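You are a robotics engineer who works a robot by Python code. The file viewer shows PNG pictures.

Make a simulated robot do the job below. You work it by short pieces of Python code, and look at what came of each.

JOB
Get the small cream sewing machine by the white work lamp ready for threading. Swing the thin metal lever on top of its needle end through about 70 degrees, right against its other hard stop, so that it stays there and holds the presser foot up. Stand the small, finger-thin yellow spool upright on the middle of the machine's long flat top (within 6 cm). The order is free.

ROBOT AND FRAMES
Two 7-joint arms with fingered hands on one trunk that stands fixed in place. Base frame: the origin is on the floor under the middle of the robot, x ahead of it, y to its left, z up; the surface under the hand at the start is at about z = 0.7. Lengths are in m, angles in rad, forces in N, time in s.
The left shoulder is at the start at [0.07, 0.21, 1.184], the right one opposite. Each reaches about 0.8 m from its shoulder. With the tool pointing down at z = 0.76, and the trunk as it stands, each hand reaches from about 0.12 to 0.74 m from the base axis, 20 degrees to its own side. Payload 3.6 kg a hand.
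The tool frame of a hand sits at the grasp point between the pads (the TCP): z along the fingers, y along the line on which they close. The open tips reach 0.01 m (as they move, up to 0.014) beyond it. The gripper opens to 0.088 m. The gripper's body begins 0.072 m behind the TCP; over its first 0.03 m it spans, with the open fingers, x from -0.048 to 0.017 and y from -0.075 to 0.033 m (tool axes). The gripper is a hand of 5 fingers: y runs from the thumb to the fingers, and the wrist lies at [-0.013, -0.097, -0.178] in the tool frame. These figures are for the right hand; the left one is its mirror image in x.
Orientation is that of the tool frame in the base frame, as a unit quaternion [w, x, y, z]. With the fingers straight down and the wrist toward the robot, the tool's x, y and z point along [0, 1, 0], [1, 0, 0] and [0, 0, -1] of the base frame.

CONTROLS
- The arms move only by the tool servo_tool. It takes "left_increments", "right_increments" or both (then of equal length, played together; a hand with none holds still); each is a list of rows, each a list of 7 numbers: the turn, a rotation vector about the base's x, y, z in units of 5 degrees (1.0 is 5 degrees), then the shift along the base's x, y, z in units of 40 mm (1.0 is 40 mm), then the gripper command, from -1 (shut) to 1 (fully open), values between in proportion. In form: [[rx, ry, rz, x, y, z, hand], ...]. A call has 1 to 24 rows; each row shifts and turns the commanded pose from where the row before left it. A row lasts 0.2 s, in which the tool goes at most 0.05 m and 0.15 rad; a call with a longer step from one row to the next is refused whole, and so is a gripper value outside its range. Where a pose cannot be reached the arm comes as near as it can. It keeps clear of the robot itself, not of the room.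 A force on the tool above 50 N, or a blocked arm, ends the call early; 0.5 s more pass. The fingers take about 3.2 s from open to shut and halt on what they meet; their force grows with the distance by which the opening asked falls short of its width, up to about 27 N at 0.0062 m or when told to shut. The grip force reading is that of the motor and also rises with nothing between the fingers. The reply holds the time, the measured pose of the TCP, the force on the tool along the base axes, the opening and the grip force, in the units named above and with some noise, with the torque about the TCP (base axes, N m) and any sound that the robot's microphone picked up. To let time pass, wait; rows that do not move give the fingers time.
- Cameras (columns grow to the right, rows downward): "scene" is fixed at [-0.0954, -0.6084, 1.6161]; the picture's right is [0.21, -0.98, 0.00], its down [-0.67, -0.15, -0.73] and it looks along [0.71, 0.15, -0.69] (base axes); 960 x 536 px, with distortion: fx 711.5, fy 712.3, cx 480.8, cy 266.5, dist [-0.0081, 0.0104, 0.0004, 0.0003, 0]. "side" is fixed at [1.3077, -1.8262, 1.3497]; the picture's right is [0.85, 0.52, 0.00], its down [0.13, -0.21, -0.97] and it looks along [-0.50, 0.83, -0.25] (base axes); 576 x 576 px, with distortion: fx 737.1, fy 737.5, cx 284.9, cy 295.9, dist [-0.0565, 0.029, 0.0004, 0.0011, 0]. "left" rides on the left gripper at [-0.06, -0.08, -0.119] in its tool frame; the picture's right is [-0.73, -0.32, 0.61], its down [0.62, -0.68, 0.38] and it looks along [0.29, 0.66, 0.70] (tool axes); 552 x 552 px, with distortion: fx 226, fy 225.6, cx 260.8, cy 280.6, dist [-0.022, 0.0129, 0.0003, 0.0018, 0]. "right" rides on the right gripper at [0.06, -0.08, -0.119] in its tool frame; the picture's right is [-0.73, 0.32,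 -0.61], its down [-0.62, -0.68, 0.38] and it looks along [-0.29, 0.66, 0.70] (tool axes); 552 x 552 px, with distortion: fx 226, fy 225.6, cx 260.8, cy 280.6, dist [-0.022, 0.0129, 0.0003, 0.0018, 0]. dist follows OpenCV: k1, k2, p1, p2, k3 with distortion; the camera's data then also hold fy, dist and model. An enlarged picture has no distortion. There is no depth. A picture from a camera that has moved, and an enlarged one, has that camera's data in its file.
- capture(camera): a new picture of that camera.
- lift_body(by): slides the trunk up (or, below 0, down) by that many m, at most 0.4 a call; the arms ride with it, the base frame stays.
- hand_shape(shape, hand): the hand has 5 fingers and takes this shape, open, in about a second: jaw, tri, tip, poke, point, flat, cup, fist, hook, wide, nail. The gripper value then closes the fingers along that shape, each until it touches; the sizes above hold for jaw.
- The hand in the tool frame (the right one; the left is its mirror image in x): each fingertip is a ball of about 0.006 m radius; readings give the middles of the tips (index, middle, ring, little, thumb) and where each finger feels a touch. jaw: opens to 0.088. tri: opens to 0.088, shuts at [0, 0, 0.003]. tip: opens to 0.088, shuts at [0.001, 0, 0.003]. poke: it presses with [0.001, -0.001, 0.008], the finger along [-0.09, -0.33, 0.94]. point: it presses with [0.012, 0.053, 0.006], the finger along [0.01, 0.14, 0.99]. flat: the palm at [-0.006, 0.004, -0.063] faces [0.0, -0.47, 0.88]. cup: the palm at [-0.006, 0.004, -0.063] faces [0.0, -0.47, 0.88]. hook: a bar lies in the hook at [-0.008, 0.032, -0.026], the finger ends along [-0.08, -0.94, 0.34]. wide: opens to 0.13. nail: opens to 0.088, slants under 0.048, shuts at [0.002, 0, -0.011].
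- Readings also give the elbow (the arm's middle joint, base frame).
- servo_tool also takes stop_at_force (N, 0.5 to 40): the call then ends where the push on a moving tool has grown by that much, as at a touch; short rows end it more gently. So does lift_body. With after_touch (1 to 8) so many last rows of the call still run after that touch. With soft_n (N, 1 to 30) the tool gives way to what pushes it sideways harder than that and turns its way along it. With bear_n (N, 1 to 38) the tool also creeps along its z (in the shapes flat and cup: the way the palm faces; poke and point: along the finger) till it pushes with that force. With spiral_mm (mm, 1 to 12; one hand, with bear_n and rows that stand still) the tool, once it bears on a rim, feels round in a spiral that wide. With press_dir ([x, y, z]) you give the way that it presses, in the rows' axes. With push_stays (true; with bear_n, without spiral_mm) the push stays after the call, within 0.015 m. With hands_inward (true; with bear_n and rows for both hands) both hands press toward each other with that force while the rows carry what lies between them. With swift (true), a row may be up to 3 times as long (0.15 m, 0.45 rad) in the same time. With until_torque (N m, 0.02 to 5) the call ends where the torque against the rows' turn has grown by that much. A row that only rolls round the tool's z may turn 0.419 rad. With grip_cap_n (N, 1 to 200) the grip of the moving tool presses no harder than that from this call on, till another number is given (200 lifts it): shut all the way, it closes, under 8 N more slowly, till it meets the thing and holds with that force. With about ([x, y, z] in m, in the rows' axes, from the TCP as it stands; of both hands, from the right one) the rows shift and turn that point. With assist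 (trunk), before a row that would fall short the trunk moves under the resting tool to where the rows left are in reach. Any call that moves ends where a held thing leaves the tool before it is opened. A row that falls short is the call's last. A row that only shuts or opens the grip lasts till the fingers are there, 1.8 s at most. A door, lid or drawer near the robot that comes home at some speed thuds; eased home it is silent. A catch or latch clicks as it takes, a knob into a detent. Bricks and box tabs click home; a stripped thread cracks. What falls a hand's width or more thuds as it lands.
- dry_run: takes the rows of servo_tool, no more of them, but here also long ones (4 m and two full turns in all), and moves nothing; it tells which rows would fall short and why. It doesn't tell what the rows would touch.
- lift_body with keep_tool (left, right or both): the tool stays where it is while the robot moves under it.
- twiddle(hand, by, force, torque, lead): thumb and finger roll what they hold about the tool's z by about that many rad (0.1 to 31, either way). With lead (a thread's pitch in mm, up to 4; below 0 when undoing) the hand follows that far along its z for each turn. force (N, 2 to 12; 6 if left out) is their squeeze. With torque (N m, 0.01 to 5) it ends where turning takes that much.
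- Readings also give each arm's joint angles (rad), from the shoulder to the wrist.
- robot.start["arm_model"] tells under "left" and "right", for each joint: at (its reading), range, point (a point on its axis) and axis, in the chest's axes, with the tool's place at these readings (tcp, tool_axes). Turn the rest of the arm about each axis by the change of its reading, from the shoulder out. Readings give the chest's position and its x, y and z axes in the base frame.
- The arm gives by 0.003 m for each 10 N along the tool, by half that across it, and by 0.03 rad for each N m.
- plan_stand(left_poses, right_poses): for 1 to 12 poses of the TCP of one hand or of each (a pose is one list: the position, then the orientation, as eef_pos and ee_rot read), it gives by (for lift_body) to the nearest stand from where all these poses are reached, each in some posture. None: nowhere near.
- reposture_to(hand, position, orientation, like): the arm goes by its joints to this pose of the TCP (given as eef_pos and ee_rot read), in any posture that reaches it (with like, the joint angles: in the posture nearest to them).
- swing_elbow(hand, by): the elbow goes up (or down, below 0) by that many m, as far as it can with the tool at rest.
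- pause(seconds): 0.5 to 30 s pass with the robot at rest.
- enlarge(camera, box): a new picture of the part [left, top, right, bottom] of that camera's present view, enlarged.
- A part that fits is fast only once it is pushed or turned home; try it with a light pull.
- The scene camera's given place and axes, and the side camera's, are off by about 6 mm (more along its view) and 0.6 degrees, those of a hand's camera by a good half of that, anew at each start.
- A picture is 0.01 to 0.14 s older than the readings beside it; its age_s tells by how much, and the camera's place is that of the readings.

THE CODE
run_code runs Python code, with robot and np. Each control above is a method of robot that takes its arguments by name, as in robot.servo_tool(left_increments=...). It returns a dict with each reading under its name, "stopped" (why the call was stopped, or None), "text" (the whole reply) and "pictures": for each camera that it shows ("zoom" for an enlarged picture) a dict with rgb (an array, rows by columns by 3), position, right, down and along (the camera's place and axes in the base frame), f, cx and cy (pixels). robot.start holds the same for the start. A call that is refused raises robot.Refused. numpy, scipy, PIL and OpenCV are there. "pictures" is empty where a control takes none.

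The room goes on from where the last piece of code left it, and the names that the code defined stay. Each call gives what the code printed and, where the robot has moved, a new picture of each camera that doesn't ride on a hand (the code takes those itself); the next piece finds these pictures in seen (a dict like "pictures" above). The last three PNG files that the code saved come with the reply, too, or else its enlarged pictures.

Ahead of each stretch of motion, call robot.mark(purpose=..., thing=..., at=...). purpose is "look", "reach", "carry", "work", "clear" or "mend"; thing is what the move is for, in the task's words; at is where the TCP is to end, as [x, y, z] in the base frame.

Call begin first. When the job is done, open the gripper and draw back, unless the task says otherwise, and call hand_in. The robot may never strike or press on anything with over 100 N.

Request:
begin()

```text
The code runs in /workdir/runs/start0.
clock: 0.0
left_eef_pos: [0.5569, -0.0184, 1.1331]
left_ee_rot: [-0.001, 0.707, 0.707, 0.0]
left_force: [0.6, 0.4, 0.0]
left_torque: [0.03, -0.04, -0.03]
left_gripper_width: 0.0877
left_gripper_force: 0.1
left_shape: jaw
left_fingertips: [[-0.0041, 0.0488, 0.0017], [0.0095, 0.0502, 0.0029], [0.0228, 0.0496, 0.0002], [0.0359, 0.0481, -0.0159], [0.0003, -0.0502, 0.0012]]
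left_joint angles: [2.079, 0.267, -1.812, 1.59, -1.716, 1.299, -1.78]
left_elbow: [0.3365, 0.2629, 1.324]
right_eef_pos: [0.3293, -0.4038, 1.2041]
right_ee_rot: [0.0, 0.707, 0.708, 0.0]
right_force: [0.1, 0.2, -0.4]
right_torque: [-0.01, 0.01, 0.0]
right_gripper_width: 0.0879
right_gripper_force: 0.1
right_shape: jaw
right_fingertips: [[0.005, 0.049, 0.0018], [-0.009, 0.05, 0.0032], [-0.0226, 0.0504, -0.0003], [-0.0359, 0.0478, -0.0163], [-0.0003, -0.0496, 0.0005]]
right_joint angles: [0.915, 2.19, -0.447, 2.183, 2.023, -1.155, 0.29]
right_elbow: [-0.0463, -0.4658, 1.308]
trunk travel left (down, up): [-0.72, 0.22]
chest position: [0.0012, -0.0023, 1.1827]
chest axes: [[1.0, 0.0004, -0.0018], [-0.0004, 1.0, 0.0014], [0.0018, -0.0014, 1.0]]
at 0 s; pictures: scene, side
```

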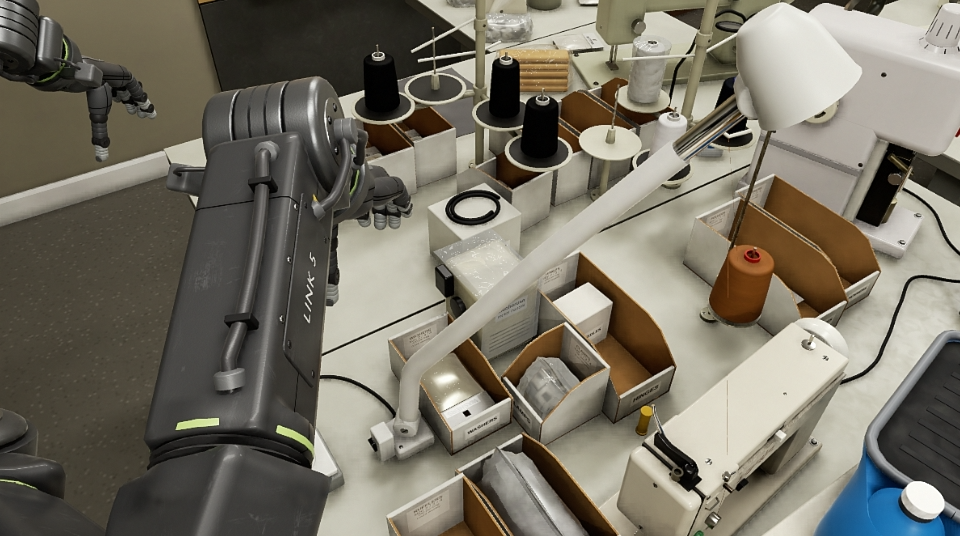

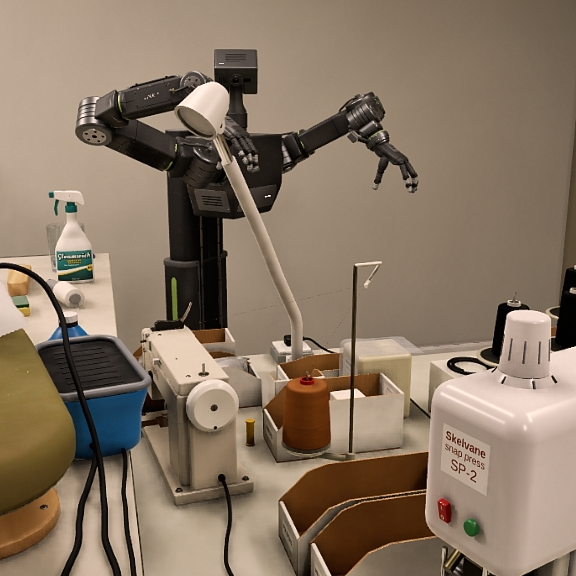

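```python
from PIL import Image
import cv2
def save(p,name): Image.fromarray(np.asarray(p['rgb']).astype(np.uint8)).save(name)
Z={}
def zoom(cam,box,name):
    r=robot.enlarge(camera=cam,box=box); p=r['pictures']['zoom']; Z[name]=p; save(p,name+'.png'); print(name,p['rgb'].shape,{k:v for k,v in p.items() if k!='rgb'}); return p
zoom('scene',[600,300,880,536],'a')
zoom('scene',[620,390,740,510],'b')
zoom('side',[120,280,280,440],'c')
print(robot.start.keys()); print(robot.start['arm_model'])
```

```text
a (538, 960, 3) {'position': array([-0.0954, -0.6084,  1.6161]), 'right': array([ 0.2117, -0.9773,  0.    ]), 'down': array([-0.6706, -0.1453, -0.7274]), 'along': array([ 0.7109,  0.154 , -0.6862]), 'f': 1620.9, 'cx': -111.1, 'cy': -76.3, 'age_s': 0.031}
b (538, 960, 3) {'position': array([-0.0954, -0.6084,  1.6161]), 'right': array([ 0.2117, -0.9773,  0.    ]), 'down': array([-0.6706, -0.1453, -0.7274]), 'along': array([ 0.7109,  0.154 , -0.6862]), 'f': 3189.3, 'cx': -413.4, 'cy': -553.3, 'age_s': 0.031}
c (576, 576, 3) {'position': array([ 1.3077, -1.8262,  1.3497]), 'right': array([0.8547, 0.5191, 0.    ]), 'down': array([ 0.1305, -0.2148, -0.9679]), 'along': array([-0.5025,  0.8273, -0.2513]), 'f': 2638.2, 'cx': 593.4, 'cy': 57.5, 'age_s': 0.019}
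dict_keys(['stopped', 'text', 'clock', 'left_eef_pos', 'left_ee_rot', 'left_force', 'left_torque', 'left_gripper_width', 'left_gripper_force', 'left_shape', 'left_fingertips', 'left_joint angles', 'left_elbow', 'right_eef_pos', 'right_ee_rot', 'right_force', 'right_torque', 'right_gripper_width', 'right_gripper_force', 'right_shape', 'right_fingertips', 'right_joint angles', 'right_elbow', 'trunk travel left (down, up)', 'chest position', 'chest axes', 'pictures', 'arm_model'])
{'left': {'at': [2.07781, 0.26704, -1.81165, 1.59052, -1.71583, 1.29818, -1.78111], 'range': [[-1.15192, 2.96706], [-0.40143, 2.56563], [-2.56563, 2.56563], [0.03491, 2.51327], [-2.86234, 2.86234], [-1.41372, 1.41372], [-3.00197, 3.00197]], 'point': [[0.0678, 0.144, 0.0001], [0.0678, 0.212, 0.0], [0.1454, 0.2363, 0.0432], [0.3361, 0.2658, 0.1416], [0.391, 0.1852, 0.1467], [0.455, -0.0013, 0.1286], [0.4882, -0.0014, 0.0848]], 'axis': [[0.0, -1.0, 0.0014], [-0.4872, 0.0012, 0.8733], [-0.8423, -0.2645, -0.4696], [0.4182, 0.2289, -0.879], [-0.3234, 0.9418, 0.0914], [0.7795, 0.2104, 0.59], [-0.6037, 0.0011, 0.7972]], 'slides': [False, False, False, False, False, False, False], 'tcp': [0.5523, -0.0142, -0.0489], 'tool_axes': [[-0.0006, 1.0, -0.0019], [1.0, 0.0006, 0.0023], [0.0023, -0.0019, -1.0]]}, 'right': {'at': [0.91525, 2.18986, -0.44715, 2.18323, 2.02336, -1.15523, 0.29042], 'range': [[-1.15192, 2.96706], [-0.40143, 2.56563], [-2.56563, 2.56563], [0.03491, 2.51327], [-2.86234, 2.86234], [-1.41372, 1.41372], [-3.00197, 3.00197]], 'point': [[0.0678, -0.1407, 0.0005], [0.0678, -0.2086, 0.0006], [0.0254, -0.2835, 0.0331], [-0.0494, -0.4656, 0.1238], [0.0413, -0.4646, 0.1599], [0.2279, -0.4125, 0.201], [0.2611, -0.4126, 0.1572]], 'axis': [[0.0, -1.0, 0.0014], [-0.6081, -0.0011, -0.7939], [-0.4607, -0.8139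, 0.354], [-0.3201, 0.5244, 0.789], [0.9422, 0.2632, 0.2073], [0.2289, -0.9576, 0.1751], [0.6042, -0.0012, -0.7968]], 'slides': [False, False, False, False, False, False, False], 'tcp': [0.3253, -0.4002, 0.0234], 'tool_axes': [[-0.0008, 1.0, -0.0022], [1.0, 0.0008, 0.003], [0.003, -0.0022, -1.0]]}}
at 0 s; pictures: a.png, b.png, c.png
```

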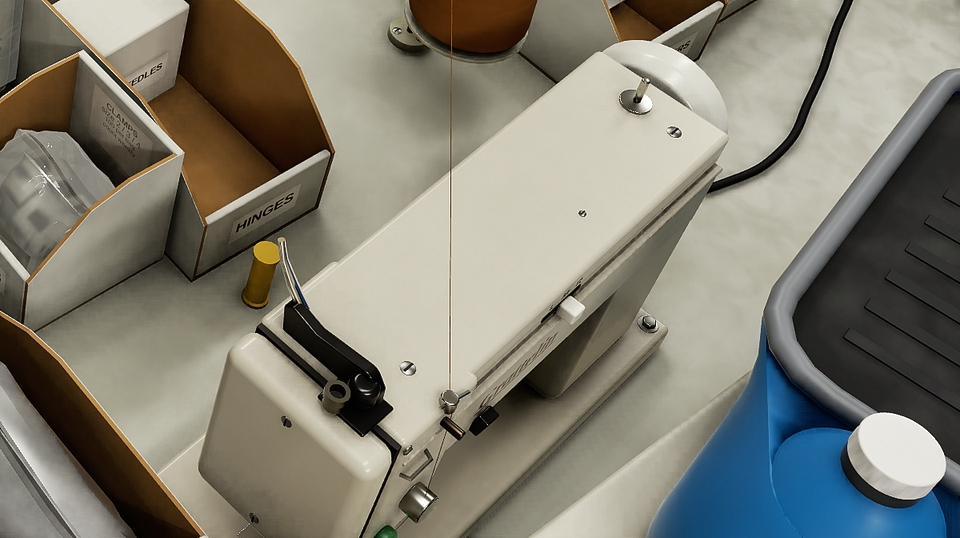

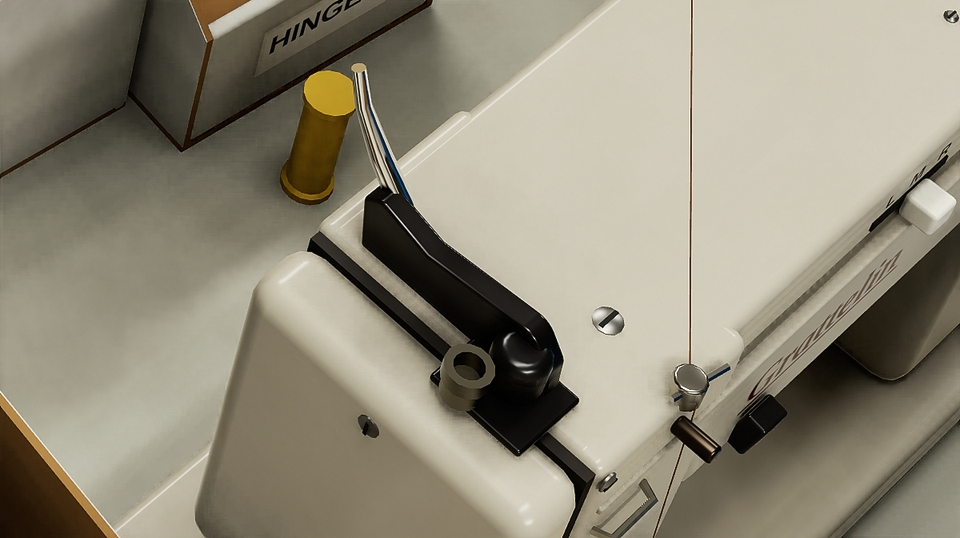

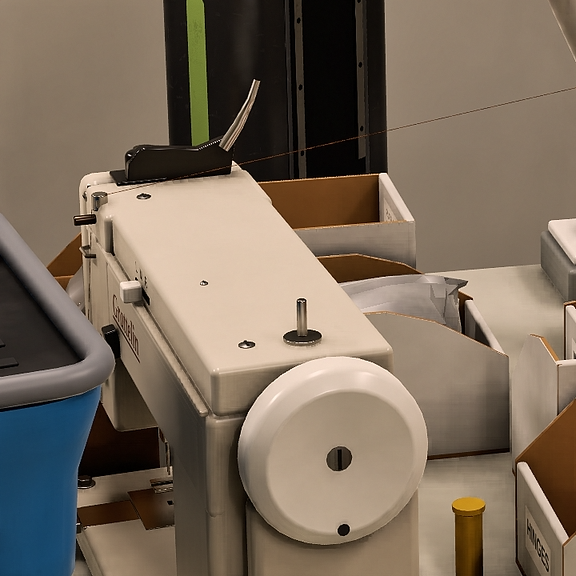

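```python
zoom('side',[135,290,205,360],'d')
zoom('side',[130,390,290,550],'e')
zoom('scene',[636,395,716,495],'f')
```

```text
d (576, 576, 3) {'position': array([ 1.3077, -1.8262,  1.3497]), 'right': array([0.8547, 0.5191, 0.    ]), 'down': array([ 0.1305, -0.2148, -0.9679]), 'along': array([-0.5025,  0.8273, -0.2513]), 'f': 6030.8, 'cx': 1230.5, 'cy': 49.2, 'age_s': 0.019}
e (576, 576, 3) {'position': array([ 1.3077, -1.8262,  1.3497]), 'right': array([0.8547, 0.5191, 0.    ]), 'down': array([ 0.1305, -0.2148, -0.9679]), 'along': array([-0.5025,  0.8273, -0.2513]), 'f': 2620.5, 'cx': 556.9, 'cy': -334.8, 'age_s': 0.019}
f (538, 960, 3) {'position': array([-0.0954, -0.6084,  1.6161]), 'right': array([ 0.2117, -0.9773,  0.    ]), 'down': array([-0.6706, -0.1453, -0.7274]), 'along': array([ 0.7109,  0.154 , -0.6862]), 'f': 3824.1, 'cx': -569.6, 'cy': -689.9, 'age_s': 0.031}
at 0 s; pictures: d.png, e.png, f.png
```

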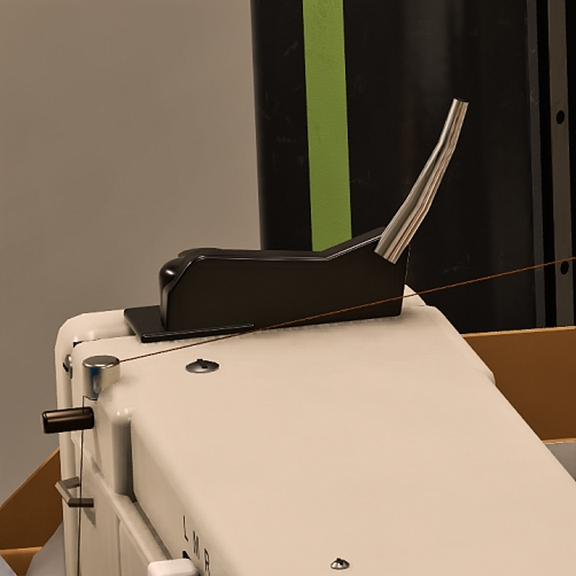

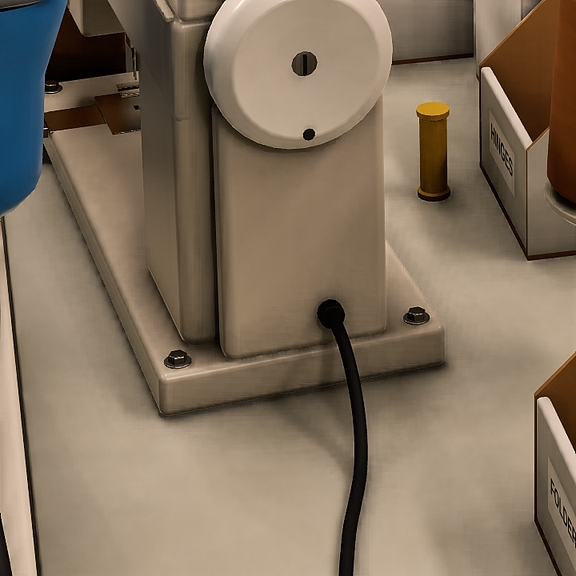

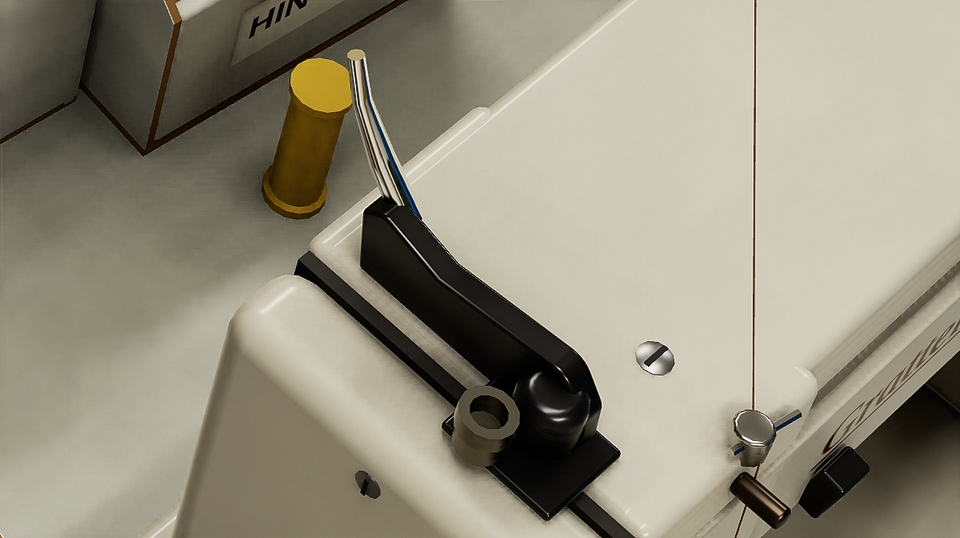

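```python
np.set_printoptions(precision=4,suppress=True)
S=robot.start['pictures']
print({k:v for k,v in S['scene'].items() if k!='rgb'})
def ray(p,uv):
    u,v=uv
    fx=p['f']; fy=p.get('fy',fx)
    if p.get('dist') is not None:
        K=np.array([[fx,0,p['cx']],[0,fy,p['cy']],[0,0,1.]])
        x,y=cv2.undistortPoints(np.array([[[u,v]]],float),K,np.array(p['dist'],float))[0,0]
    else: x,y=(u-p['cx'])/fx,(v-p['cy'])/fy
    d=x*np.array(p['right'])+y*np.array(p['down'])+np.array(p['along'])
    return np.array(p['position'],float),d/np.linalg.norm(d)
def tri(*obs):
    A=np.zeros((3,3));b=np.zeros(3);R=[ray(p,uv) for p,uv in obs]
    for o,d in R:
        M=np.eye(3)-np.outer(d,d);A+=M;b+=M@o
    X=np.linalg.solve(A,b)
    return X,np.array([np.linalg.norm(np.cross(X-o,d)) for o,d in R])
def onz(p,uv,z):
    o,d=ray(p,uv);return o+d*(z-o[2])/d[2]
def proj(p,X):
    X=np.atleast_2d(X)-np.array(p['position'])
    c=np.stack([X@np.array(p['right']),X@np.array(p['down']),X@np.array(p['along'])],1)
    fx=p['f']; fy=p.get('fy',fx)
    K=np.array([[fx,0,p['cx']],[0,fy,p['cy']],[0,0,1.]])
    return cv2.projectPoints(c,np.zeros(3),np.zeros(3),K,np.array(p.get('dist') if p.get('dist') is not None else np.zeros(5),float))[0][:,0]
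a,b,c,d,e,f=[Z[k] for k in 'abcdef']
pts={
'levertip':((f,(356,54)),(d,(460,100))),
'leverbend':((f,(366,105)),(d,(444,152))),
'screw1':((f,(655,356)),(d,(202,365))),
'screwmid':((a,(582,213)),(d,(340,564))),
'screw3':((a,(674,131)),(c,(246,344))),
'pin_top':((a,(645,80)),(c,(301,299))),
'pin_base':((a,(636,100)),(c,(302,336))),
'guide':((f,(754,427)),(d,(101,361))),
'spooltop':((f,(322,85)),(e,(433,107))),
'spoolbot':((f,(295,193)),(e,(434,195))),
'blackpeak':((f,(385,203)),(d,(392,230))),
'corner_far_r':((a,(727,136)),(c,(213,374))),
'corner_far_l':((a,(600,53)),(c,(392,350))),
'bolt':((a,(649,322)),(e,(177,356))),
'conetop':((S['scene'],(752,255)),(S['side'],(307,379))),
'lamp_joint':((S['scene'],(680,153)),(S['side'],(229,164))),
'lamp_bend':((S['scene'],(411,372)),(S['side'],(296,318))),
'lamp_head':((S['scene'],(795,65)),(S['side'],(204,108))),
}
P={}
for k,v in pts.items():
    P[k],er=tri(*v);print(k,P[k],er)
zoom('side',[160,60,420,320],'g')
zoom('scene',[600,0,960,340],'h')
zoom('side',[220,240,440,470],'i')
```

```text
{'position': array([-0.0954, -0.6084,  1.6161]), 'right': array([ 0.2117, -0.9773,  0.    ]), 'down': array([-0.6706, -0.1453, -0.7274]), 'along': array([ 0.7109,  0.154 , -0.6862]), 'f': 711.5, 'cx': 480.8, 'cy': 266.5, 'fy': 712.3, 'dist': array([-0.0081,  0.0104,  0.0004,  0.0003,  0.    ]), 'model': 'radial', 'age_s': 0.031}
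levertip [ 0.4006 -0.6965  0.9645] [0.0014 0.0014]
leverbend [ 0.3981 -0.7006  0.9516] [0.0011 0.0011]
screw1 [ 0.3769 -0.7678  0.9114] [0.0019 0.0019]
screwmid [ 0.4939 -0.8599  0.9096] [0.0009 0.0009]
screw3 [ 0.5645 -0.9155  0.9088] [0.0006 0.0006]
pin_top [ 0.582  -0.8958  0.9282] [0.0002 0.0002]
pin_base [ 0.5827 -0.8966  0.9102] [0.0003 0.0003]
guide [ 0.3619 -0.7865  0.915 ] [0.002 0.002]
spooltop [ 0.5535 -0.7159  0.7495] [0.0002 0.0002]
spoolbot [ 0.5541 -0.7168  0.6971] [0.0004 0.0004]
blackpeak [ 0.388  -0.7084  0.9323] [0.0018 0.0018]
corner_far_r [ 0.5699 -0.9459  0.9053] [0.0011 0.0011]
corner_far_l [ 0.6222 -0.8813  0.9054] [0.001 0.001]
bolt [ 0.5723 -0.9611  0.7203] [0.0009 0.0009]
conetop [ 0.7457 -0.8338  0.9113] [0.0019 0.0019]
lamp_joint [ 0.4821 -0.6719  1.2409] [0.0002 0.0002]
lamp_bend [ 0.4657 -0.3912  0.8635] [0.001 0.001]
lamp_head [ 0.4782 -0.7435  1.3425] [0.0032 0.0032]
g (576, 576, 3) {'position': array([ 1.3077, -1.8262,  1.3497]), 'right': array([0.8547, 0.5191, 0.    ]), 'down': array([ 0.1305, -0.2148, -0.9679]), 'along': array([-0.5025,  0.8273, -0.2513]), 'f': 1621.1, 'cx': 276.9, 'cy': 522.6, 'age_s': 0.019}
h (538, 960, 3) {'position': array([-0.0954, -0.6084,  1.6161]), 'right': array([ 0.2117, -0.9773,  0.    ]), 'down': array([-0.6706, -0.1453, -0.7274]), 'along': array([ 0.7109,  0.154 , -0.6862]), 'f': 1124.6, 'cx': 192.5, 'cy': 421.5, 'age_s': 0.031}
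i (576, 576, 3) {'position': array([ 1.3077, -1.8262,  1.3497]), 'right': array([0.8547, 0.5191, 0.    ]), 'down': array([ 0.1305, -0.2148, -0.9679]), 'along': array([-0.5025,  0.8273, -0.2513]), 'f': 1839.4, 'cx': 174.9, 'cy': 139.7, 'age_s': 0.019}
at 0 s; pictures: g.png, h.png, i.png
```

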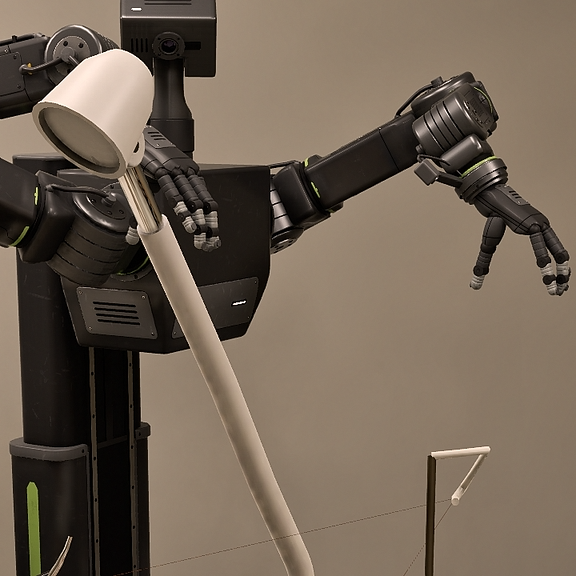

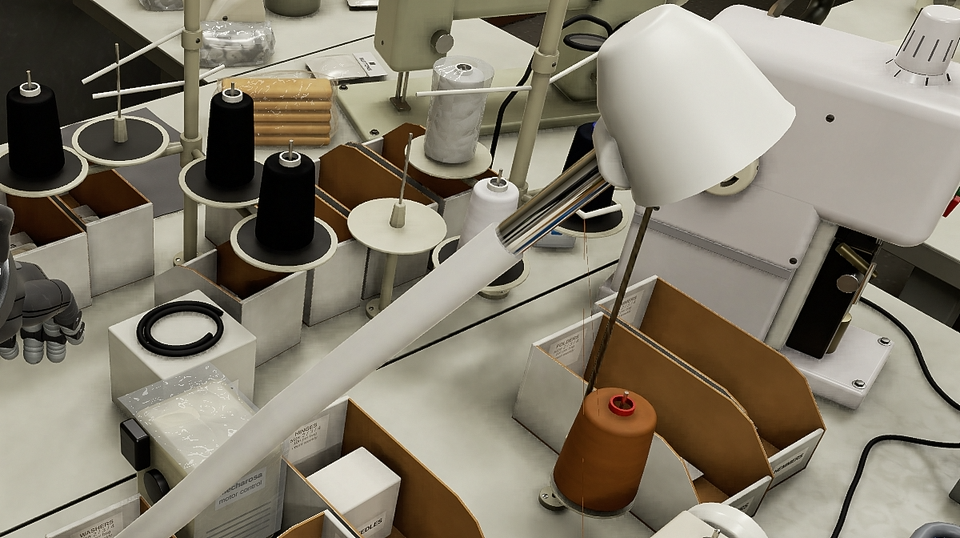

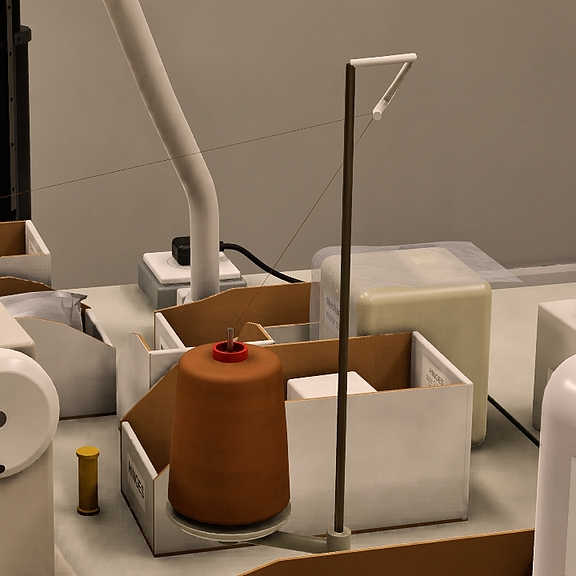

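```python
zoom('side',[140,390,196,446],'j')
zoom('scene',[380,240,720,536],'k')
r=robot.capture(camera='right'); H0=r['pictures']['right']; save(H0,'h0.png'); print({k:v for k,v in H0.items() if k!='rgb'})
```

```text
j (576, 576, 3) {'position': array([ 1.3077, -1.8262,  1.3497]), 'right': array([0.8547, 0.5191, 0.    ]), 'down': array([ 0.1305, -0.2148, -0.9679]), 'along': array([-0.5025,  0.8273, -0.2513]), 'f': 7513.8, 'cx': 1484.1, 'cy': -960.3, 'age_s': 0.019}
k (538, 960, 3) {'position': array([-0.0954, -0.6084,  1.6161]), 'right': array([ 0.2117, -0.9773,  0.    ]), 'down': array([-0.6706, -0.1453, -0.7274]), 'along': array([ 0.7109,  0.154 , -0.6862]), 'f': 1292.5, 'cx': 354.1, 'cy': 48.1, 'age_s': 0.031}
{'position': array([ 0.2499, -0.3437,  1.3246]), 'right': array([ 0.3233, -0.7253,  0.6078]), 'down': array([-0.68  , -0.6247, -0.3839]), 'along': array([ 0.6582, -0.2892, -0.6952]), 'f': 226.0, 'cx': 260.8, 'cy': 280.6, 'fy': 225.6, 'dist': array([-0.022 ,  0.0129,  0.0003,  0.0018,  0.    ]), 'model': 'radial', 'age_s': 0.015}
at 0 s; pictures: j.png, k.png, h0.png
```

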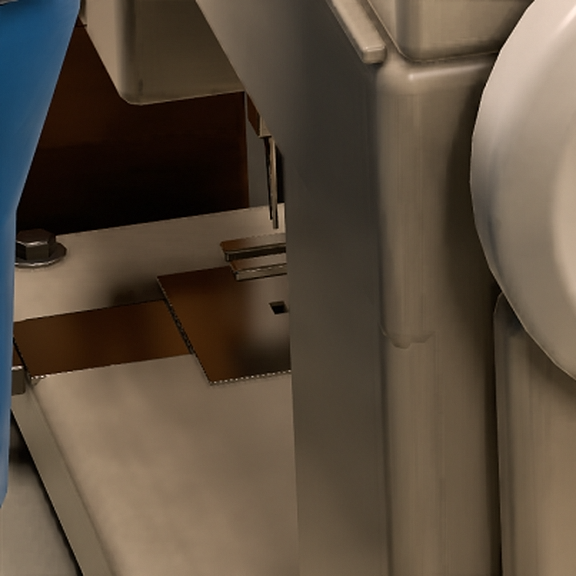

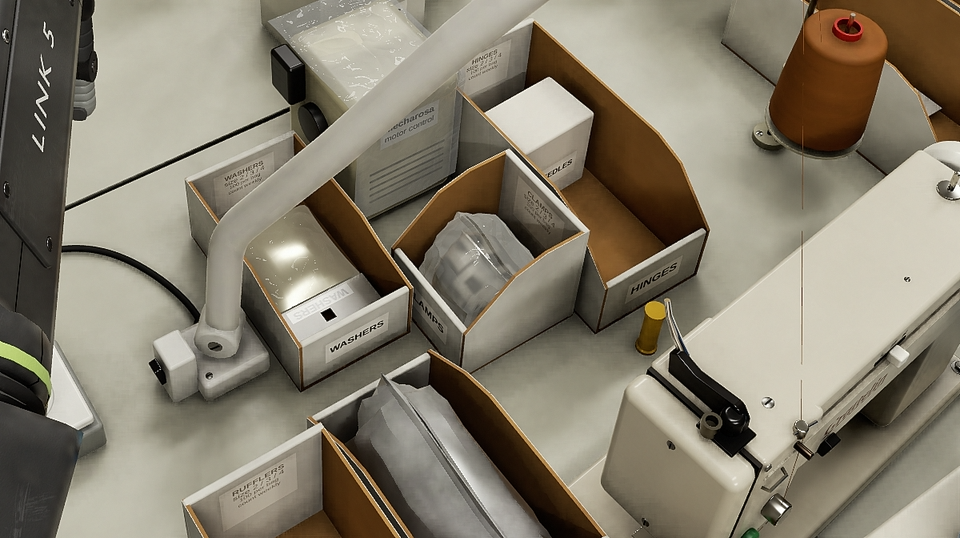

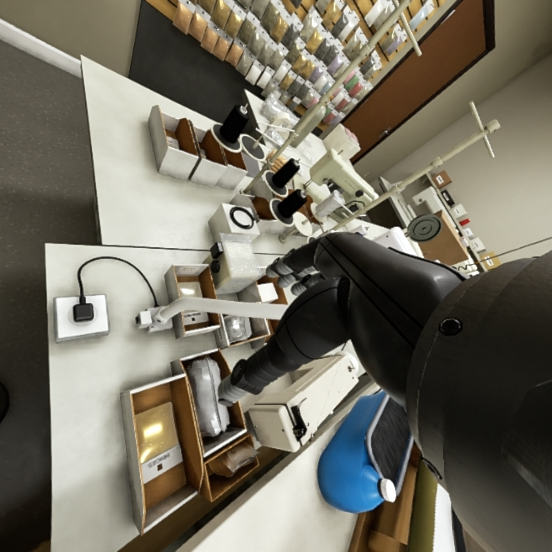

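```python
zoom('side',[320,85,440,205],'l')
zoom('side',[60,30,280,250],'m')
zoom('scene',[0,0,200,180],'n')
```

```text
l (576, 576, 3) {'position': array([ 1.3077, -1.8262,  1.3497]), 'right': array([0.8547, 0.5191, 0.    ]), 'down': array([ 0.1305, -0.2148, -0.9679]), 'along': array([-0.5025,  0.8273, -0.2513]), 'f': 3501.2, 'cx': -166.1, 'cy': 1007.9, 'age_s': 0.019}
m (576, 576, 3) {'position': array([ 1.3077, -1.8262,  1.3497]), 'right': array([0.8547, 0.5191, 0.    ]), 'down': array([ 0.1305, -0.2148, -0.9679]), 'along': array([-0.5025,  0.8273, -0.2513]), 'f': 1901.8, 'cx': 588.1, 'cy': 694.3, 'age_s': 0.019}
n (538, 960, 3) {'position': array([-0.0954, -0.6084,  1.6161]), 'right': array([ 0.2117, -0.9773,  0.    ]), 'down': array([-0.6706, -0.1453, -0.7274]), 'along': array([ 0.7109,  0.154 , -0.6862]), 'f': 2121.4, 'cx': 1447.7, 'cy': 795.7, 'age_s': 0.031}
at 0 s; pictures: l.png, m.png, n.png
```

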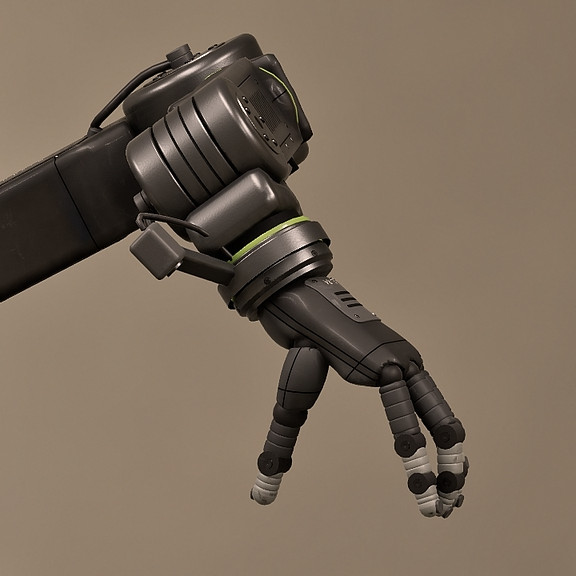

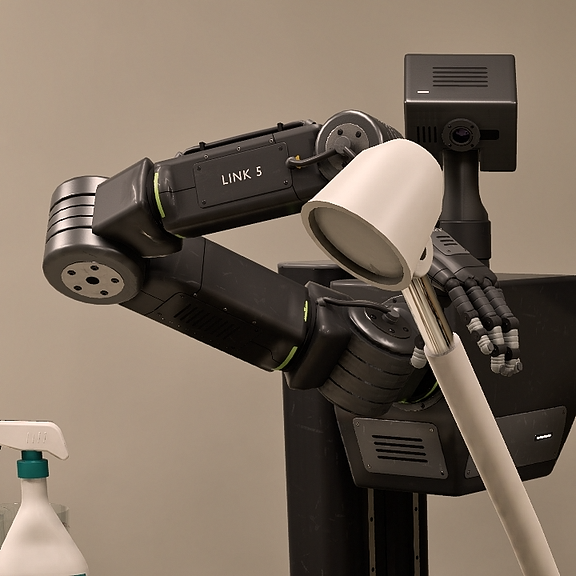

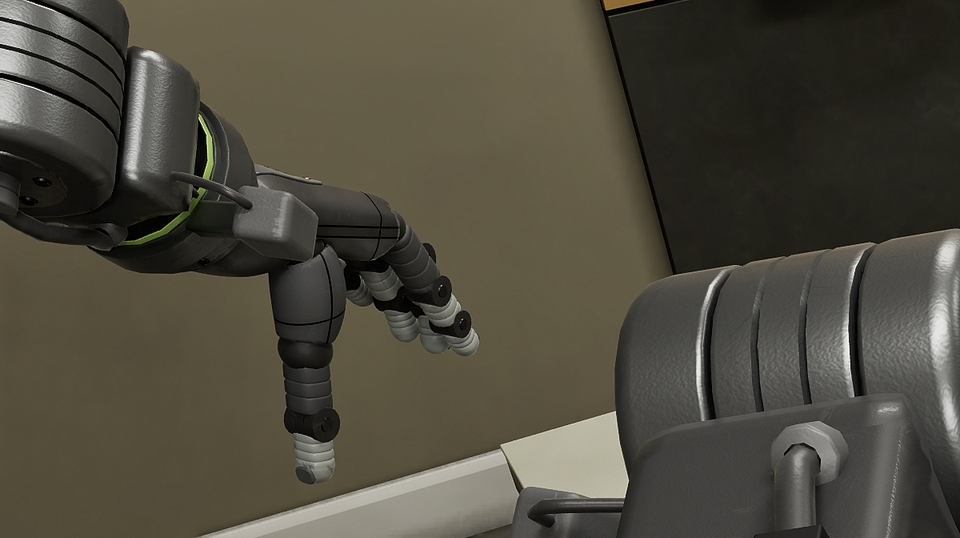

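```python
zoom('right',[245,365,337,457],'o')
r=robot.capture(camera='left'); L0=r['pictures']['left']; save(L0,'l0.png'); print({k:v for k,v in L0.items() if k!='rgb'})
zoom('right',[190,250,400,460],'p')
for k in ['levertip','spooltop','spoolbot','screw1','guide','pin_top']:
    print(k,proj(H0,P[k]),proj(Z['o'],P[k]),proj(Z['p'],P[k]),proj(L0,P[k]))
```

```text
o (552, 552, 3) {'position': array([ 0.2499, -0.3437,  1.3246]), 'right': array([ 0.3233, -0.7253,  0.6078]), 'down': array([-0.68  , -0.6247, -0.3839]), 'along': array([ 0.6582, -0.2892, -0.6952]), 'f': 1334.5, 'cx': 97.9, 'cy': -500.3, 'age_s': 0.015}
{'position': array([ 0.4764, -0.0757,  1.2517]), 'right': array([-0.3235, -0.7248, -0.6083]), 'down': array([-0.6823,  0.6241, -0.3807]), 'along': array([ 0.6556,  0.2919, -0.6965]), 'f': 226.0, 'cx': 260.8, 'cy': 280.6, 'fy': 225.6, 'dist': array([-0.022 ,  0.0129,  0.0003,  0.0018,  0.    ]), 'model': 'radial', 'age_s': 0.024}
p (552, 552, 3) {'position': array([ 0.2499, -0.3437,  1.3246]), 'right': array([ 0.3233, -0.7253,  0.6078]), 'down': array([-0.68  , -0.6247, -0.3839]), 'along': array([ 0.6582, -0.2892, -0.6952]), 'f': 587.6, 'cx': 187.5, 'cy': 80.1, 'age_s': 0.015}
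levertip [[303.6058 407.9066]] [[351.1186 256.5501]] [[298.9959 413.3523]] [[-15207928.4911   5294190.7566]]
spooltop [[266.7764 359.1881]] [[132.9724 -34.4496]] [[202.9429 285.2208]] [[2727.9996 -579.7106]]
spoolbot [[257.0715 361.3655]] [[ 75.5186 -21.4142]] [[177.6452 290.9605]] [[1825.7303 -203.8478]]
screw1 [[305.3707 433.7416]] [[361.6379 411.4967]] [[303.6277 481.5775]] [[-31002173.1844   9797330.0852]]
guide [[311.0607 445.2957]] [[395.4211 480.8044]] [[318.5029 512.0947]] [[-3394337.3261  1062769.8795]]
pin_top [[352.7972 373.8288]] [[642.6346  53.3995]] [[427.3546 323.902 ]] [[ 2661591.0905 -1616348.0817]]
at 0 s; pictures: o.png, l0.png, p.png
```

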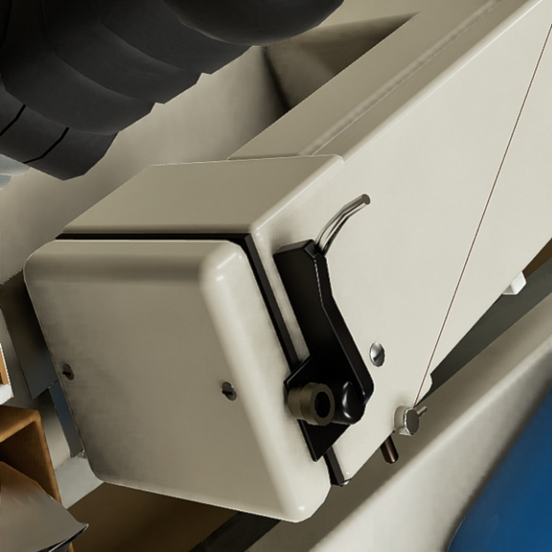

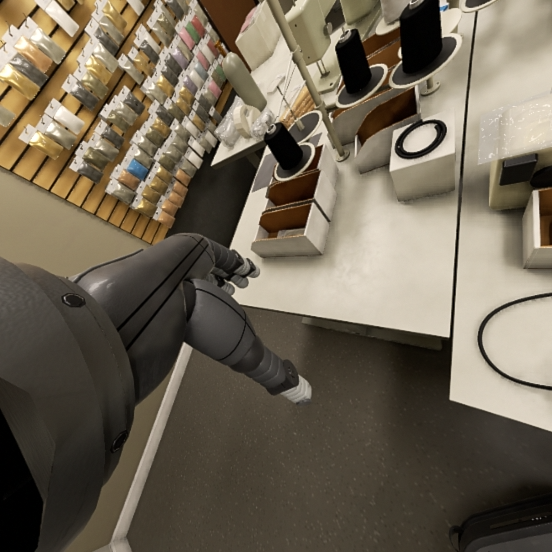

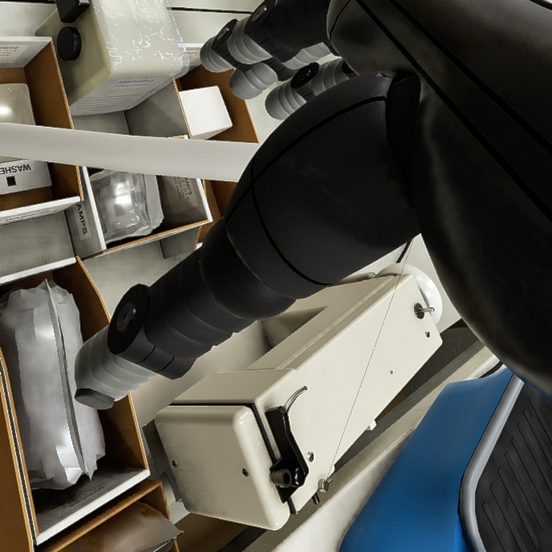

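```python
from scipy.spatial.transform import Rotation as Rot
from scipy.optimize import least_squares
def Rq(q): return Rot.from_quat([q[1],q[2],q[3],q[0]]).as_matrix()
def qR(R): q=Rot.from_matrix(R).as_quat(); return [float(q[3]),float(q[0]),float(q[1]),float(q[2])]
def tips(r,h): return np.array(r[h+'_eef_pos'])+np.array(r[h+'_fingertips'])@Rq(r[h+'_ee_rot']).T
def zoom(cam,box,name):
    r=robot.enlarge(camera=cam,box=[int(x) for x in box]); p=r['pictures']['zoom']; p['cam']=cam; Z[name]=p; save(p,name+'.png'); return p
def overlay(p,X,name,rad=3):
    im=np.ascontiguousarray(np.asarray(p['rgb']).astype(np.uint8)).copy()
    for i,uv in enumerate(proj(p,X)):
        if abs(uv).max()<5000: cv2.circle(im,(int(round(uv[0])),int(round(uv[1]))),rad,(255,0,0),1)
    Image.fromarray(im).save(name)
TL=tips(robot.start,'left');TR=tips(robot.start,'right')
zoom('side',[205,115,285,195],'q')
zoom('scene',[300,180,440,320],'r')
overlay(Z['q'],TR,'q.png');overlay(Z['r'],TR,'r.png');overlay(Z['l'],TL,'l.png')
for k,T in (('q',TR),('r',TR),('l',TL),('n',TL),('p',TR)): print(k,proj(Z[k],T))
```

```text
q [[407.7253 405.912 ]
 [386.4419 413.7983]
 [363.8122 405.9327]
 [332.9439 357.082 ]
 [147.0564 389.5228]]
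r [[467.9319 134.9277]
 [525.8022 144.7025]
 [579.7251 139.9027]
 [625.7962 100.9993]
 [340.7036 420.6467]]
l [[453.6664 514.5909]
 [465.2761 514.4698]
 [473.4365 507.053 ]
 [480.977  475.2312]
 [289.1842 502.0588]]
n [[470.9673 329.0421]
 [445.2839 326.3003]
 [414.9288 318.126 ]
 [373.1681 283.5544]
 [327.5214 453.2868]]
p [[209.9629  61.1567]
 [238.9044  88.125 ]
 [275.3675 108.9669]
 [338.8793 122.9094]
 [ 90.3098 390.1498]]
at 0 s; pictures: q.png, r.png, l.png
```

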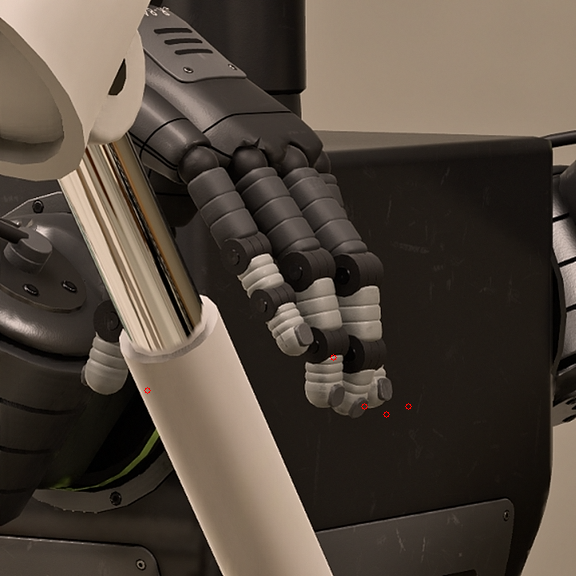

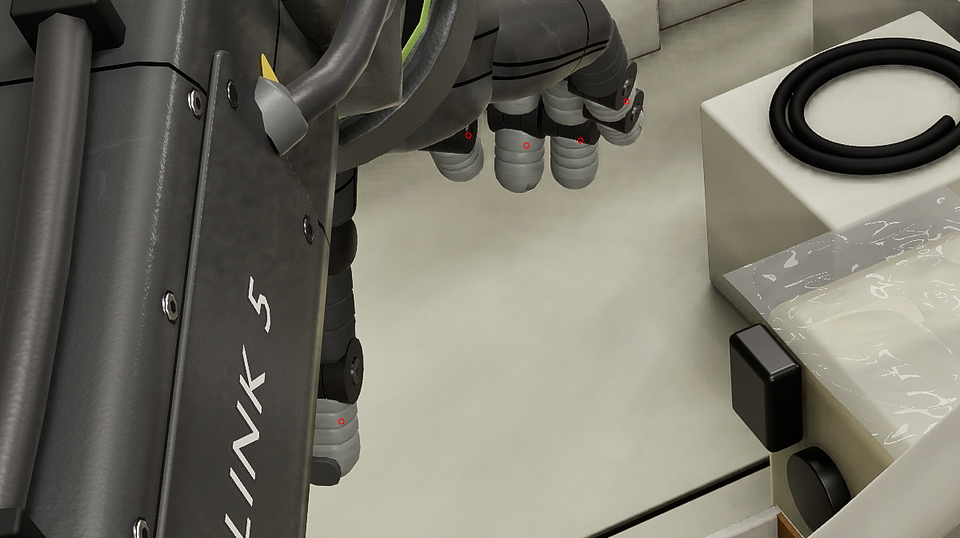

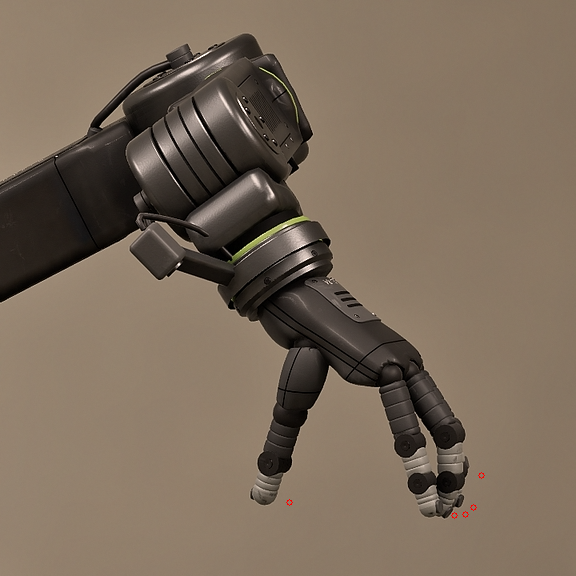

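```python
for k in 'abfhknr': Z[k]['cam']='scene'
for k in 'cdegijlmq': Z[k]['cam']='side'
for k in 'op': Z[k]['cam']='right'
Z['S']=dict(S['scene'],cam='scene');Z['D']=dict(S['side'],cam='side');Z['H0']=dict(H0,cam='right')
CAL={k:np.zeros(6) for k in ('scene','side','right')}
def cor(p,cal=None):
    if isinstance(p,str): p=Z[p]
    x=(cal or CAL)[p['cam']]
    A=np.stack([p['right'],p['down'],p['along']],1)
    B=A@Rot.from_rotvec(x[:3]).as_matrix()
    q=dict(p);q['right'],q['down'],q['along']=B.T;q['position']=np.array(p['position'])+A@x[3:]
    return q
known=[('q',TR[4],(104,375)),('q',TR[3],(294,338)),('q',TR[2],(324,390)),('q',TR[1],(348,398)),('q',TR[0],(370,390)),
('r',TR[0],(459,160)),('r',TR[1],(519,170)),('r',TR[2],(574,166)),('r',TR[3],(620,125)),('r',TR[4],(332,453)),
('l',TL[4],(265,492)),('l',TL[0],(430,505)),
('n',TL[4],(315,465)),('n',TL[0],(464,341)),('n',TL[1],(435,338)),('n',TL[2],(403,327)),('n',TL[3],(361,292)),
('p',TR[4],(98,383))]
OBS={
'levertip':[('f',(356,54)),('d',(460,100)),('o',(366,200))],
'screw1':[('f',(655,357)),('d',(202,366)),('o',(377,354))],
'screwmid':[('a',(582,213)),('d',(340,564)),('p',(392,372))],
'screw3':[('a',(674,131)),('c',(246,344)),('p',(427,334))],
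'pin_top':[('a',(645,80)),('c',(301,299)),('p',(432,311))],
'pin_base':[('a',(636,100)),('c',(302,336)),('p',(419,311))],
'guide':[('f',(754,427)),('d',(101,361)),('o',(412,421))],
'spooltop':[('f',(322,85)),('e',(433,107))],
'bolt':[('a',(649,322)),('e',(177,356))],
'facescrew':[('f',(368,484)),('o',(229,391))],
'tube':[('f',(487,412)),('o',(323,405))],
'conepin':[('h',(626,393)),('i',(230,329))],
'hinges_fr_bot':[('a',(319,208)),('e',(528,259))],
}
def bundle():
    names=list(OBS);cams=list(CAL)
    X0=np.array([tri(*[(cor(n),uv) for n,uv in OBS[k]])[0] for k in names])
    sig={'scene':[.0105/1.4]*3+[.005,.005,.008],'side':[.0105/1.4]*3+[.005,.005,.008],'right':[.006/1.4]*3+[.003]*3}
    def res(x):
        cal={c_:x[6*i:6*i+6] for i,c_ in enumerate(cams)};X=x[18:].reshape(-1,3)
        out=[cal[c_]/np.array(sig[c_]) for c_ in cams];cache={}
        def one(n,Xp,uv,sm,sp):
            if n not in cache: cache[n]=cor(n,cal)
            p=cache[n];dist=np.linalg.norm(Xp-p['position'])
            s=np.hypot(sp,sm*p['f']/dist)
            if p['cam']=='right': s=np.hypot(s,0.002*p['f'])
            return (proj(p,Xp)[0]-uv)/s
        for n,Xp,uv in known: out.append(one(n,Xp,uv,.001,2))
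        for k,Xp in zip(names,X):
            for n,uv in OBS[k]: out.append(one(n,Xp,uv,.0003,1))
        return np.concatenate(out)
    s=least_squares(res,np.concatenate([CAL[c_] for c_ in cams]+[X0.ravel()]),loss='soft_l1',x_scale=0.005)
    for i,c_ in enumerate(cams): CAL[c_]=s.x[6*i:6*i+6];print(c_,CAL[c_])
    cov=np.linalg.inv(s.jac.T@s.jac);sd=np.sqrt(np.diag(cov))[18:].reshape(-1,3)
    for k,Xp,e_ in zip(names,s.x[18:].reshape(-1,3),sd): P[k]=Xp;print(k,Xp,e_)
    print('rms',np.sqrt(np.mean(s.fun**2)),'max',abs(s.fun).max())
bundle()
def T(*obs): return tri(*[(cor(n),uv) for n,uv in obs])
for k,v in {'lamp_joint':[('h',(510,243)),('g',(152,228))],'lamp_bend':[('k',(228,235)),('i',(203,195))],'lamp_head':[('S',(795,65)),('D',(204,108))],
'lamp_top':[('h',(605,168)),('g',(132,165))],'spoolbot':[('f',(294,193)),('e',(434,195))],'leverbend':[('f',(366,105)),('d',(444,152))],
'hinges_fr_top':[('a',(333,152)),('e',(526,218))],'hinges_fl_top':[('a',(206,222)),('e',(483,68))],
'clamps_br_top':[('k',(588,233)),('i',(131,335))],
'leverbase':[('d',(388,255)),('o',(320,250))],
}.items():
    P[k],er=T(*v);print(k,P[k],er)
```

```text
scene [ 0.0068  0.0057 -0.0064 -0.0021 -0.0025  0.0044]
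side [-0.0017  0.0064  0.0023  0.0011  0.0005  0.0096]
right [-0.0045 -0.0024  0.002  -0.0013 -0.0002 -0.0032]
levertip [ 0.4153 -0.6976  0.9635] [0.0014 0.0014 0.001 ]
screw1 [ 0.3915 -0.7692  0.9112] [0.0016 0.0017 0.0012]
screwmid [ 0.5087 -0.8624  0.9112] [0.002  0.0021 0.0014]
screw3 [ 0.5791 -0.9186  0.9112] [0.0023 0.0024 0.0015]
pin_top [ 0.5965 -0.899   0.9303] [0.0023 0.0024 0.0015]
pin_base [ 0.5972 -0.8998  0.9126] [0.0023 0.0024 0.0015]
guide [ 0.3766 -0.7879  0.9151] [0.0016 0.0018 0.0012]
spooltop [ 0.5673 -0.7188  0.7522] [0.0021 0.002  0.0016]
bolt [ 0.5862 -0.964   0.7258] [0.0027 0.0027 0.0019]
facescrew [ 0.357  -0.7135  0.8979] [0.0018 0.0016 0.002 ]
tube [ 0.3618 -0.7324  0.9249] [0.0017 0.0016 0.0019]
conepin [ 0.7592 -0.8383  0.9272] [0.0026 0.0024 0.0018]
hinges_fr_bot [ 0.6522 -0.7591  0.7016] [0.0025 0.0023 0.0019]
rms 0.4520342713971592 max 1.5707569872483857
lamp_joint [ 0.4956 -0.6735  1.2406] [0.0001 0.0001]
lamp_bend [ 0.4814 -0.3924  0.8632] [0.0001 0.0001]
lamp_head [ 0.496  -0.746   1.3394] [0.0008 0.0008]
lamp_top [ 0.5047 -0.7149  1.293 ] [0.0018 0.0018]
spoolbot [ 0.5677 -0.7195  0.7005] [0. 0.]
leverbend [ 0.4126 -0.7018  0.9509] [0.0001 0.0001]
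hinges_fr_top [ 0.6652 -0.7668  0.7367] [0.0087 0.0087]
hinges_fl_top [ 0.5745 -0.6783  0.7621] [0.0005 0.0005]
clamps_br_top [ 0.5693 -0.6554  0.828 ] [0.0017 0.0017]
leverbase [ 0.4061 -0.7157  0.9273] [0.0005 0.0005]
at 0 s; pictures: none, as the robot has not moved
```

```python
zt=0.910
cs=[onz(cor('a'),(600,53),zt-.002),onz(cor('a'),(727,136),zt-.002),onz(cor('f'),(312,243),zt-.002),onz(cor('b'),(600,468),zt-.002),onz(cor('b'),(472,112),zt-.002)]
print(np.array(cs))
u=cs[0]-cs[4];u/=np.linalg.norm(u);v=np.cross([0,0,1.],u);print(u,v,np.degrees(np.arctan2(u[1],u[0])))
O=np.mean(cs[:4],0);O[2]=0;print(O)
M=np.stack([u,v,[0,0,1.]],1)
toM=lambda X:(np.asarray(X)-O)@M
frM=lambda X:np.asarray(X)@M.T+O
print(toM(cs))
for k in P: print(k,toM(P[k]))
k_=cor('k')
for n,uv,z in [('hinges fl bot',(596,332),.7),('hinges fr bot',(697,274),.7),('clamps fr bot',(466,375),.7),('clamps br bot',(574,314),.7),('clamps br top',(588,233),.828),('clamps bl top',(508,150),.828),('clamps knee',(535,258),.828),('hinges back r',(533,22),.83),('hinges knee',(655,127),.83),('bin3 back r',(431,351),.83),('bin3 back l',(309,418),.83)]:
    X=onz(k_,uv,z);print(n,X,toM(X))
X,er=T(('h',(585,215)),('i',(374,117)));P['eye']=X;print('eye',X,er,toM(X))
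# lever shape in its plane
def onu(p,uv,uu):
    o,d_=ray(p,uv);return o+d_*(uu-(o-O)@u)/(d_@u)
ul=toM(P['levertip'])[0]
for uv in [(460,100),(444,152),(418,202),(386,257)]: print('lever',toM(onu(cor('d'),uv,ul)))
for uv in [(402,315),(408,245),(385,230),(325,257),(200,255),(167,290),(167,332)]: print('black',toM(onu(cor('d'),uv,ul)))
for uv in [(364,210),(384,198),(405,207)]: print('blacktop',toM(onz(cor('f'),uv,0.932)))
```

```text
[[ 0.6358 -0.8851  0.908 ]
 [ 0.5852 -0.9489  0.908 ]
 [ 0.4062 -0.698   0.908 ]
 [ 0.3513 -0.7673  0.908 ]
 [ 0.4504 -0.7356  0.908 ]]
[ 0.7784 -0.6278  0.    ] [ 0.6278  0.7784 -0.    ] -38.88672179278489
[ 0.4946 -0.8248  0.    ]
[[ 0.1477  0.0417  0.908 ]
 [ 0.1484 -0.0397  0.908 ]
 [-0.1484  0.0432  0.908 ]
 [-0.1477 -0.0452  0.908 ]
 [-0.0905  0.0417  0.908 ]]
levertip [-0.1416  0.0492  0.9635]
leverbend [-0.1411  0.0443  0.9509]
screw1 [-0.1152 -0.0214  0.9112]
screwmid [ 0.0346 -0.0204  0.9112]
screw3 [ 0.1246 -0.0199  0.9112]
pin_top [0.1259 0.0062 0.9303]
pin_base [0.1269 0.006  0.9126]
guide [-0.1151 -0.0454  0.9151]
spooltop [-0.01    0.1281  0.7522]
spoolbot [-0.0092  0.1279  0.7005]
blackpeak [-0.156   0.0237  0.9323]
corner_far_r [ 0.1346 -0.0469  0.9053]
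corner_far_l [0.1347 0.0361 0.9054]
bolt [ 0.1586 -0.0508  0.7258]
conetop [0.201  0.1506 0.9113]
lamp_joint [-0.0942  0.1184  1.2406]
lamp_bend [-0.2818  0.3282  0.8632]
lamp_head [-0.0484  0.0622  1.3394]
facescrew [-0.177   0.0003  0.8979]
tube [-0.1614 -0.0115  0.9249]
conepin [0.2144 0.1556 0.9272]
hinges_fr_bot [0.0814 0.1501 0.7016]
lamp_top [-0.0612  0.0919  1.293 ]
hinges_fr_top [0.0963 0.1522 0.7367]
hinges_fl_top [-0.0299  0.1642  0.7621]
clamps_br_top [-0.0483  0.1788  0.828 ]
leverbase [-0.1374  0.0294  0.9273]
hinges fl bot [ 0.5734 -0.6777  0.7   ] [-0.031  0.164  0.7  ]
hinges fr bot [ 0.6536 -0.7596  0.7   ] [0.0828 0.1506 0.7   ]
clamps fr bot [ 0.5082 -0.577   0.7   ] [-0.145   0.2014  0.7   ]
clamps br bot [ 0.5877 -0.6579  0.7   ] [-0.0323  0.1883  0.7   ]
clamps br top [ 0.571  -0.6544  0.828 ] [-0.0475  0.1806  0.828 ]
clamps bl top [ 0.6442 -0.5826  0.828 ] [-0.0356  0.2824  0.828 ]
clamps knee [ 0.5378 -0.6169  0.828 ] [-0.097  0.189  0.828]
hinges back r [ 0.8049 -0.585   0.83  ] [0.091  0.3815 0.83  ]
hinges knee [ 0.6955 -0.6999  0.83  ] [0.0779 0.2234 0.83  ]
bin3 back r [ 0.4372 -0.5537  0.83  ] [-0.2149  0.175   0.83  ]
bin3 back l [ 0.3663 -0.4815  0.83  ] [-0.3154  0.1866  0.83  ]
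eye [ 0.828  -0.7716  1.0649] [0.0023 0.0023] [0.2261 0.2507 1.0649]
lever [-0.1416  0.0489  0.9635]
lever [-0.1416  0.0445  0.9508]
lever [-0.1416  0.0376  0.9388]
lever [-0.1416  0.0292  0.9257]
black [-0.1416  0.0327  0.9106]
black [-0.1416  0.0348  0.9282]
black [-0.1416  0.0292  0.9326]
black [-0.1416  0.0143  0.9273]
black [-0.1416 -0.0161  0.9309]
black [-0.1416 -0.0244  0.923 ]
black [-0.1416 -0.0249  0.9124]
blacktop [-0.1489  0.0336  0.932 ]
blacktop [-0.1433  0.033   0.932 ]
blacktop [-0.1416  0.0288  0.932 ]
at 0 s; pictures: none, as the robot has not moved
```

```python
zoom('right',[150,330,270,450],'s')
zoom('side',[180,315,290,425],'t')
zoom('scene',[420,400,640,536],'w')
```

```text
at 0 s; pictures: s.png, t.png, w.png
```

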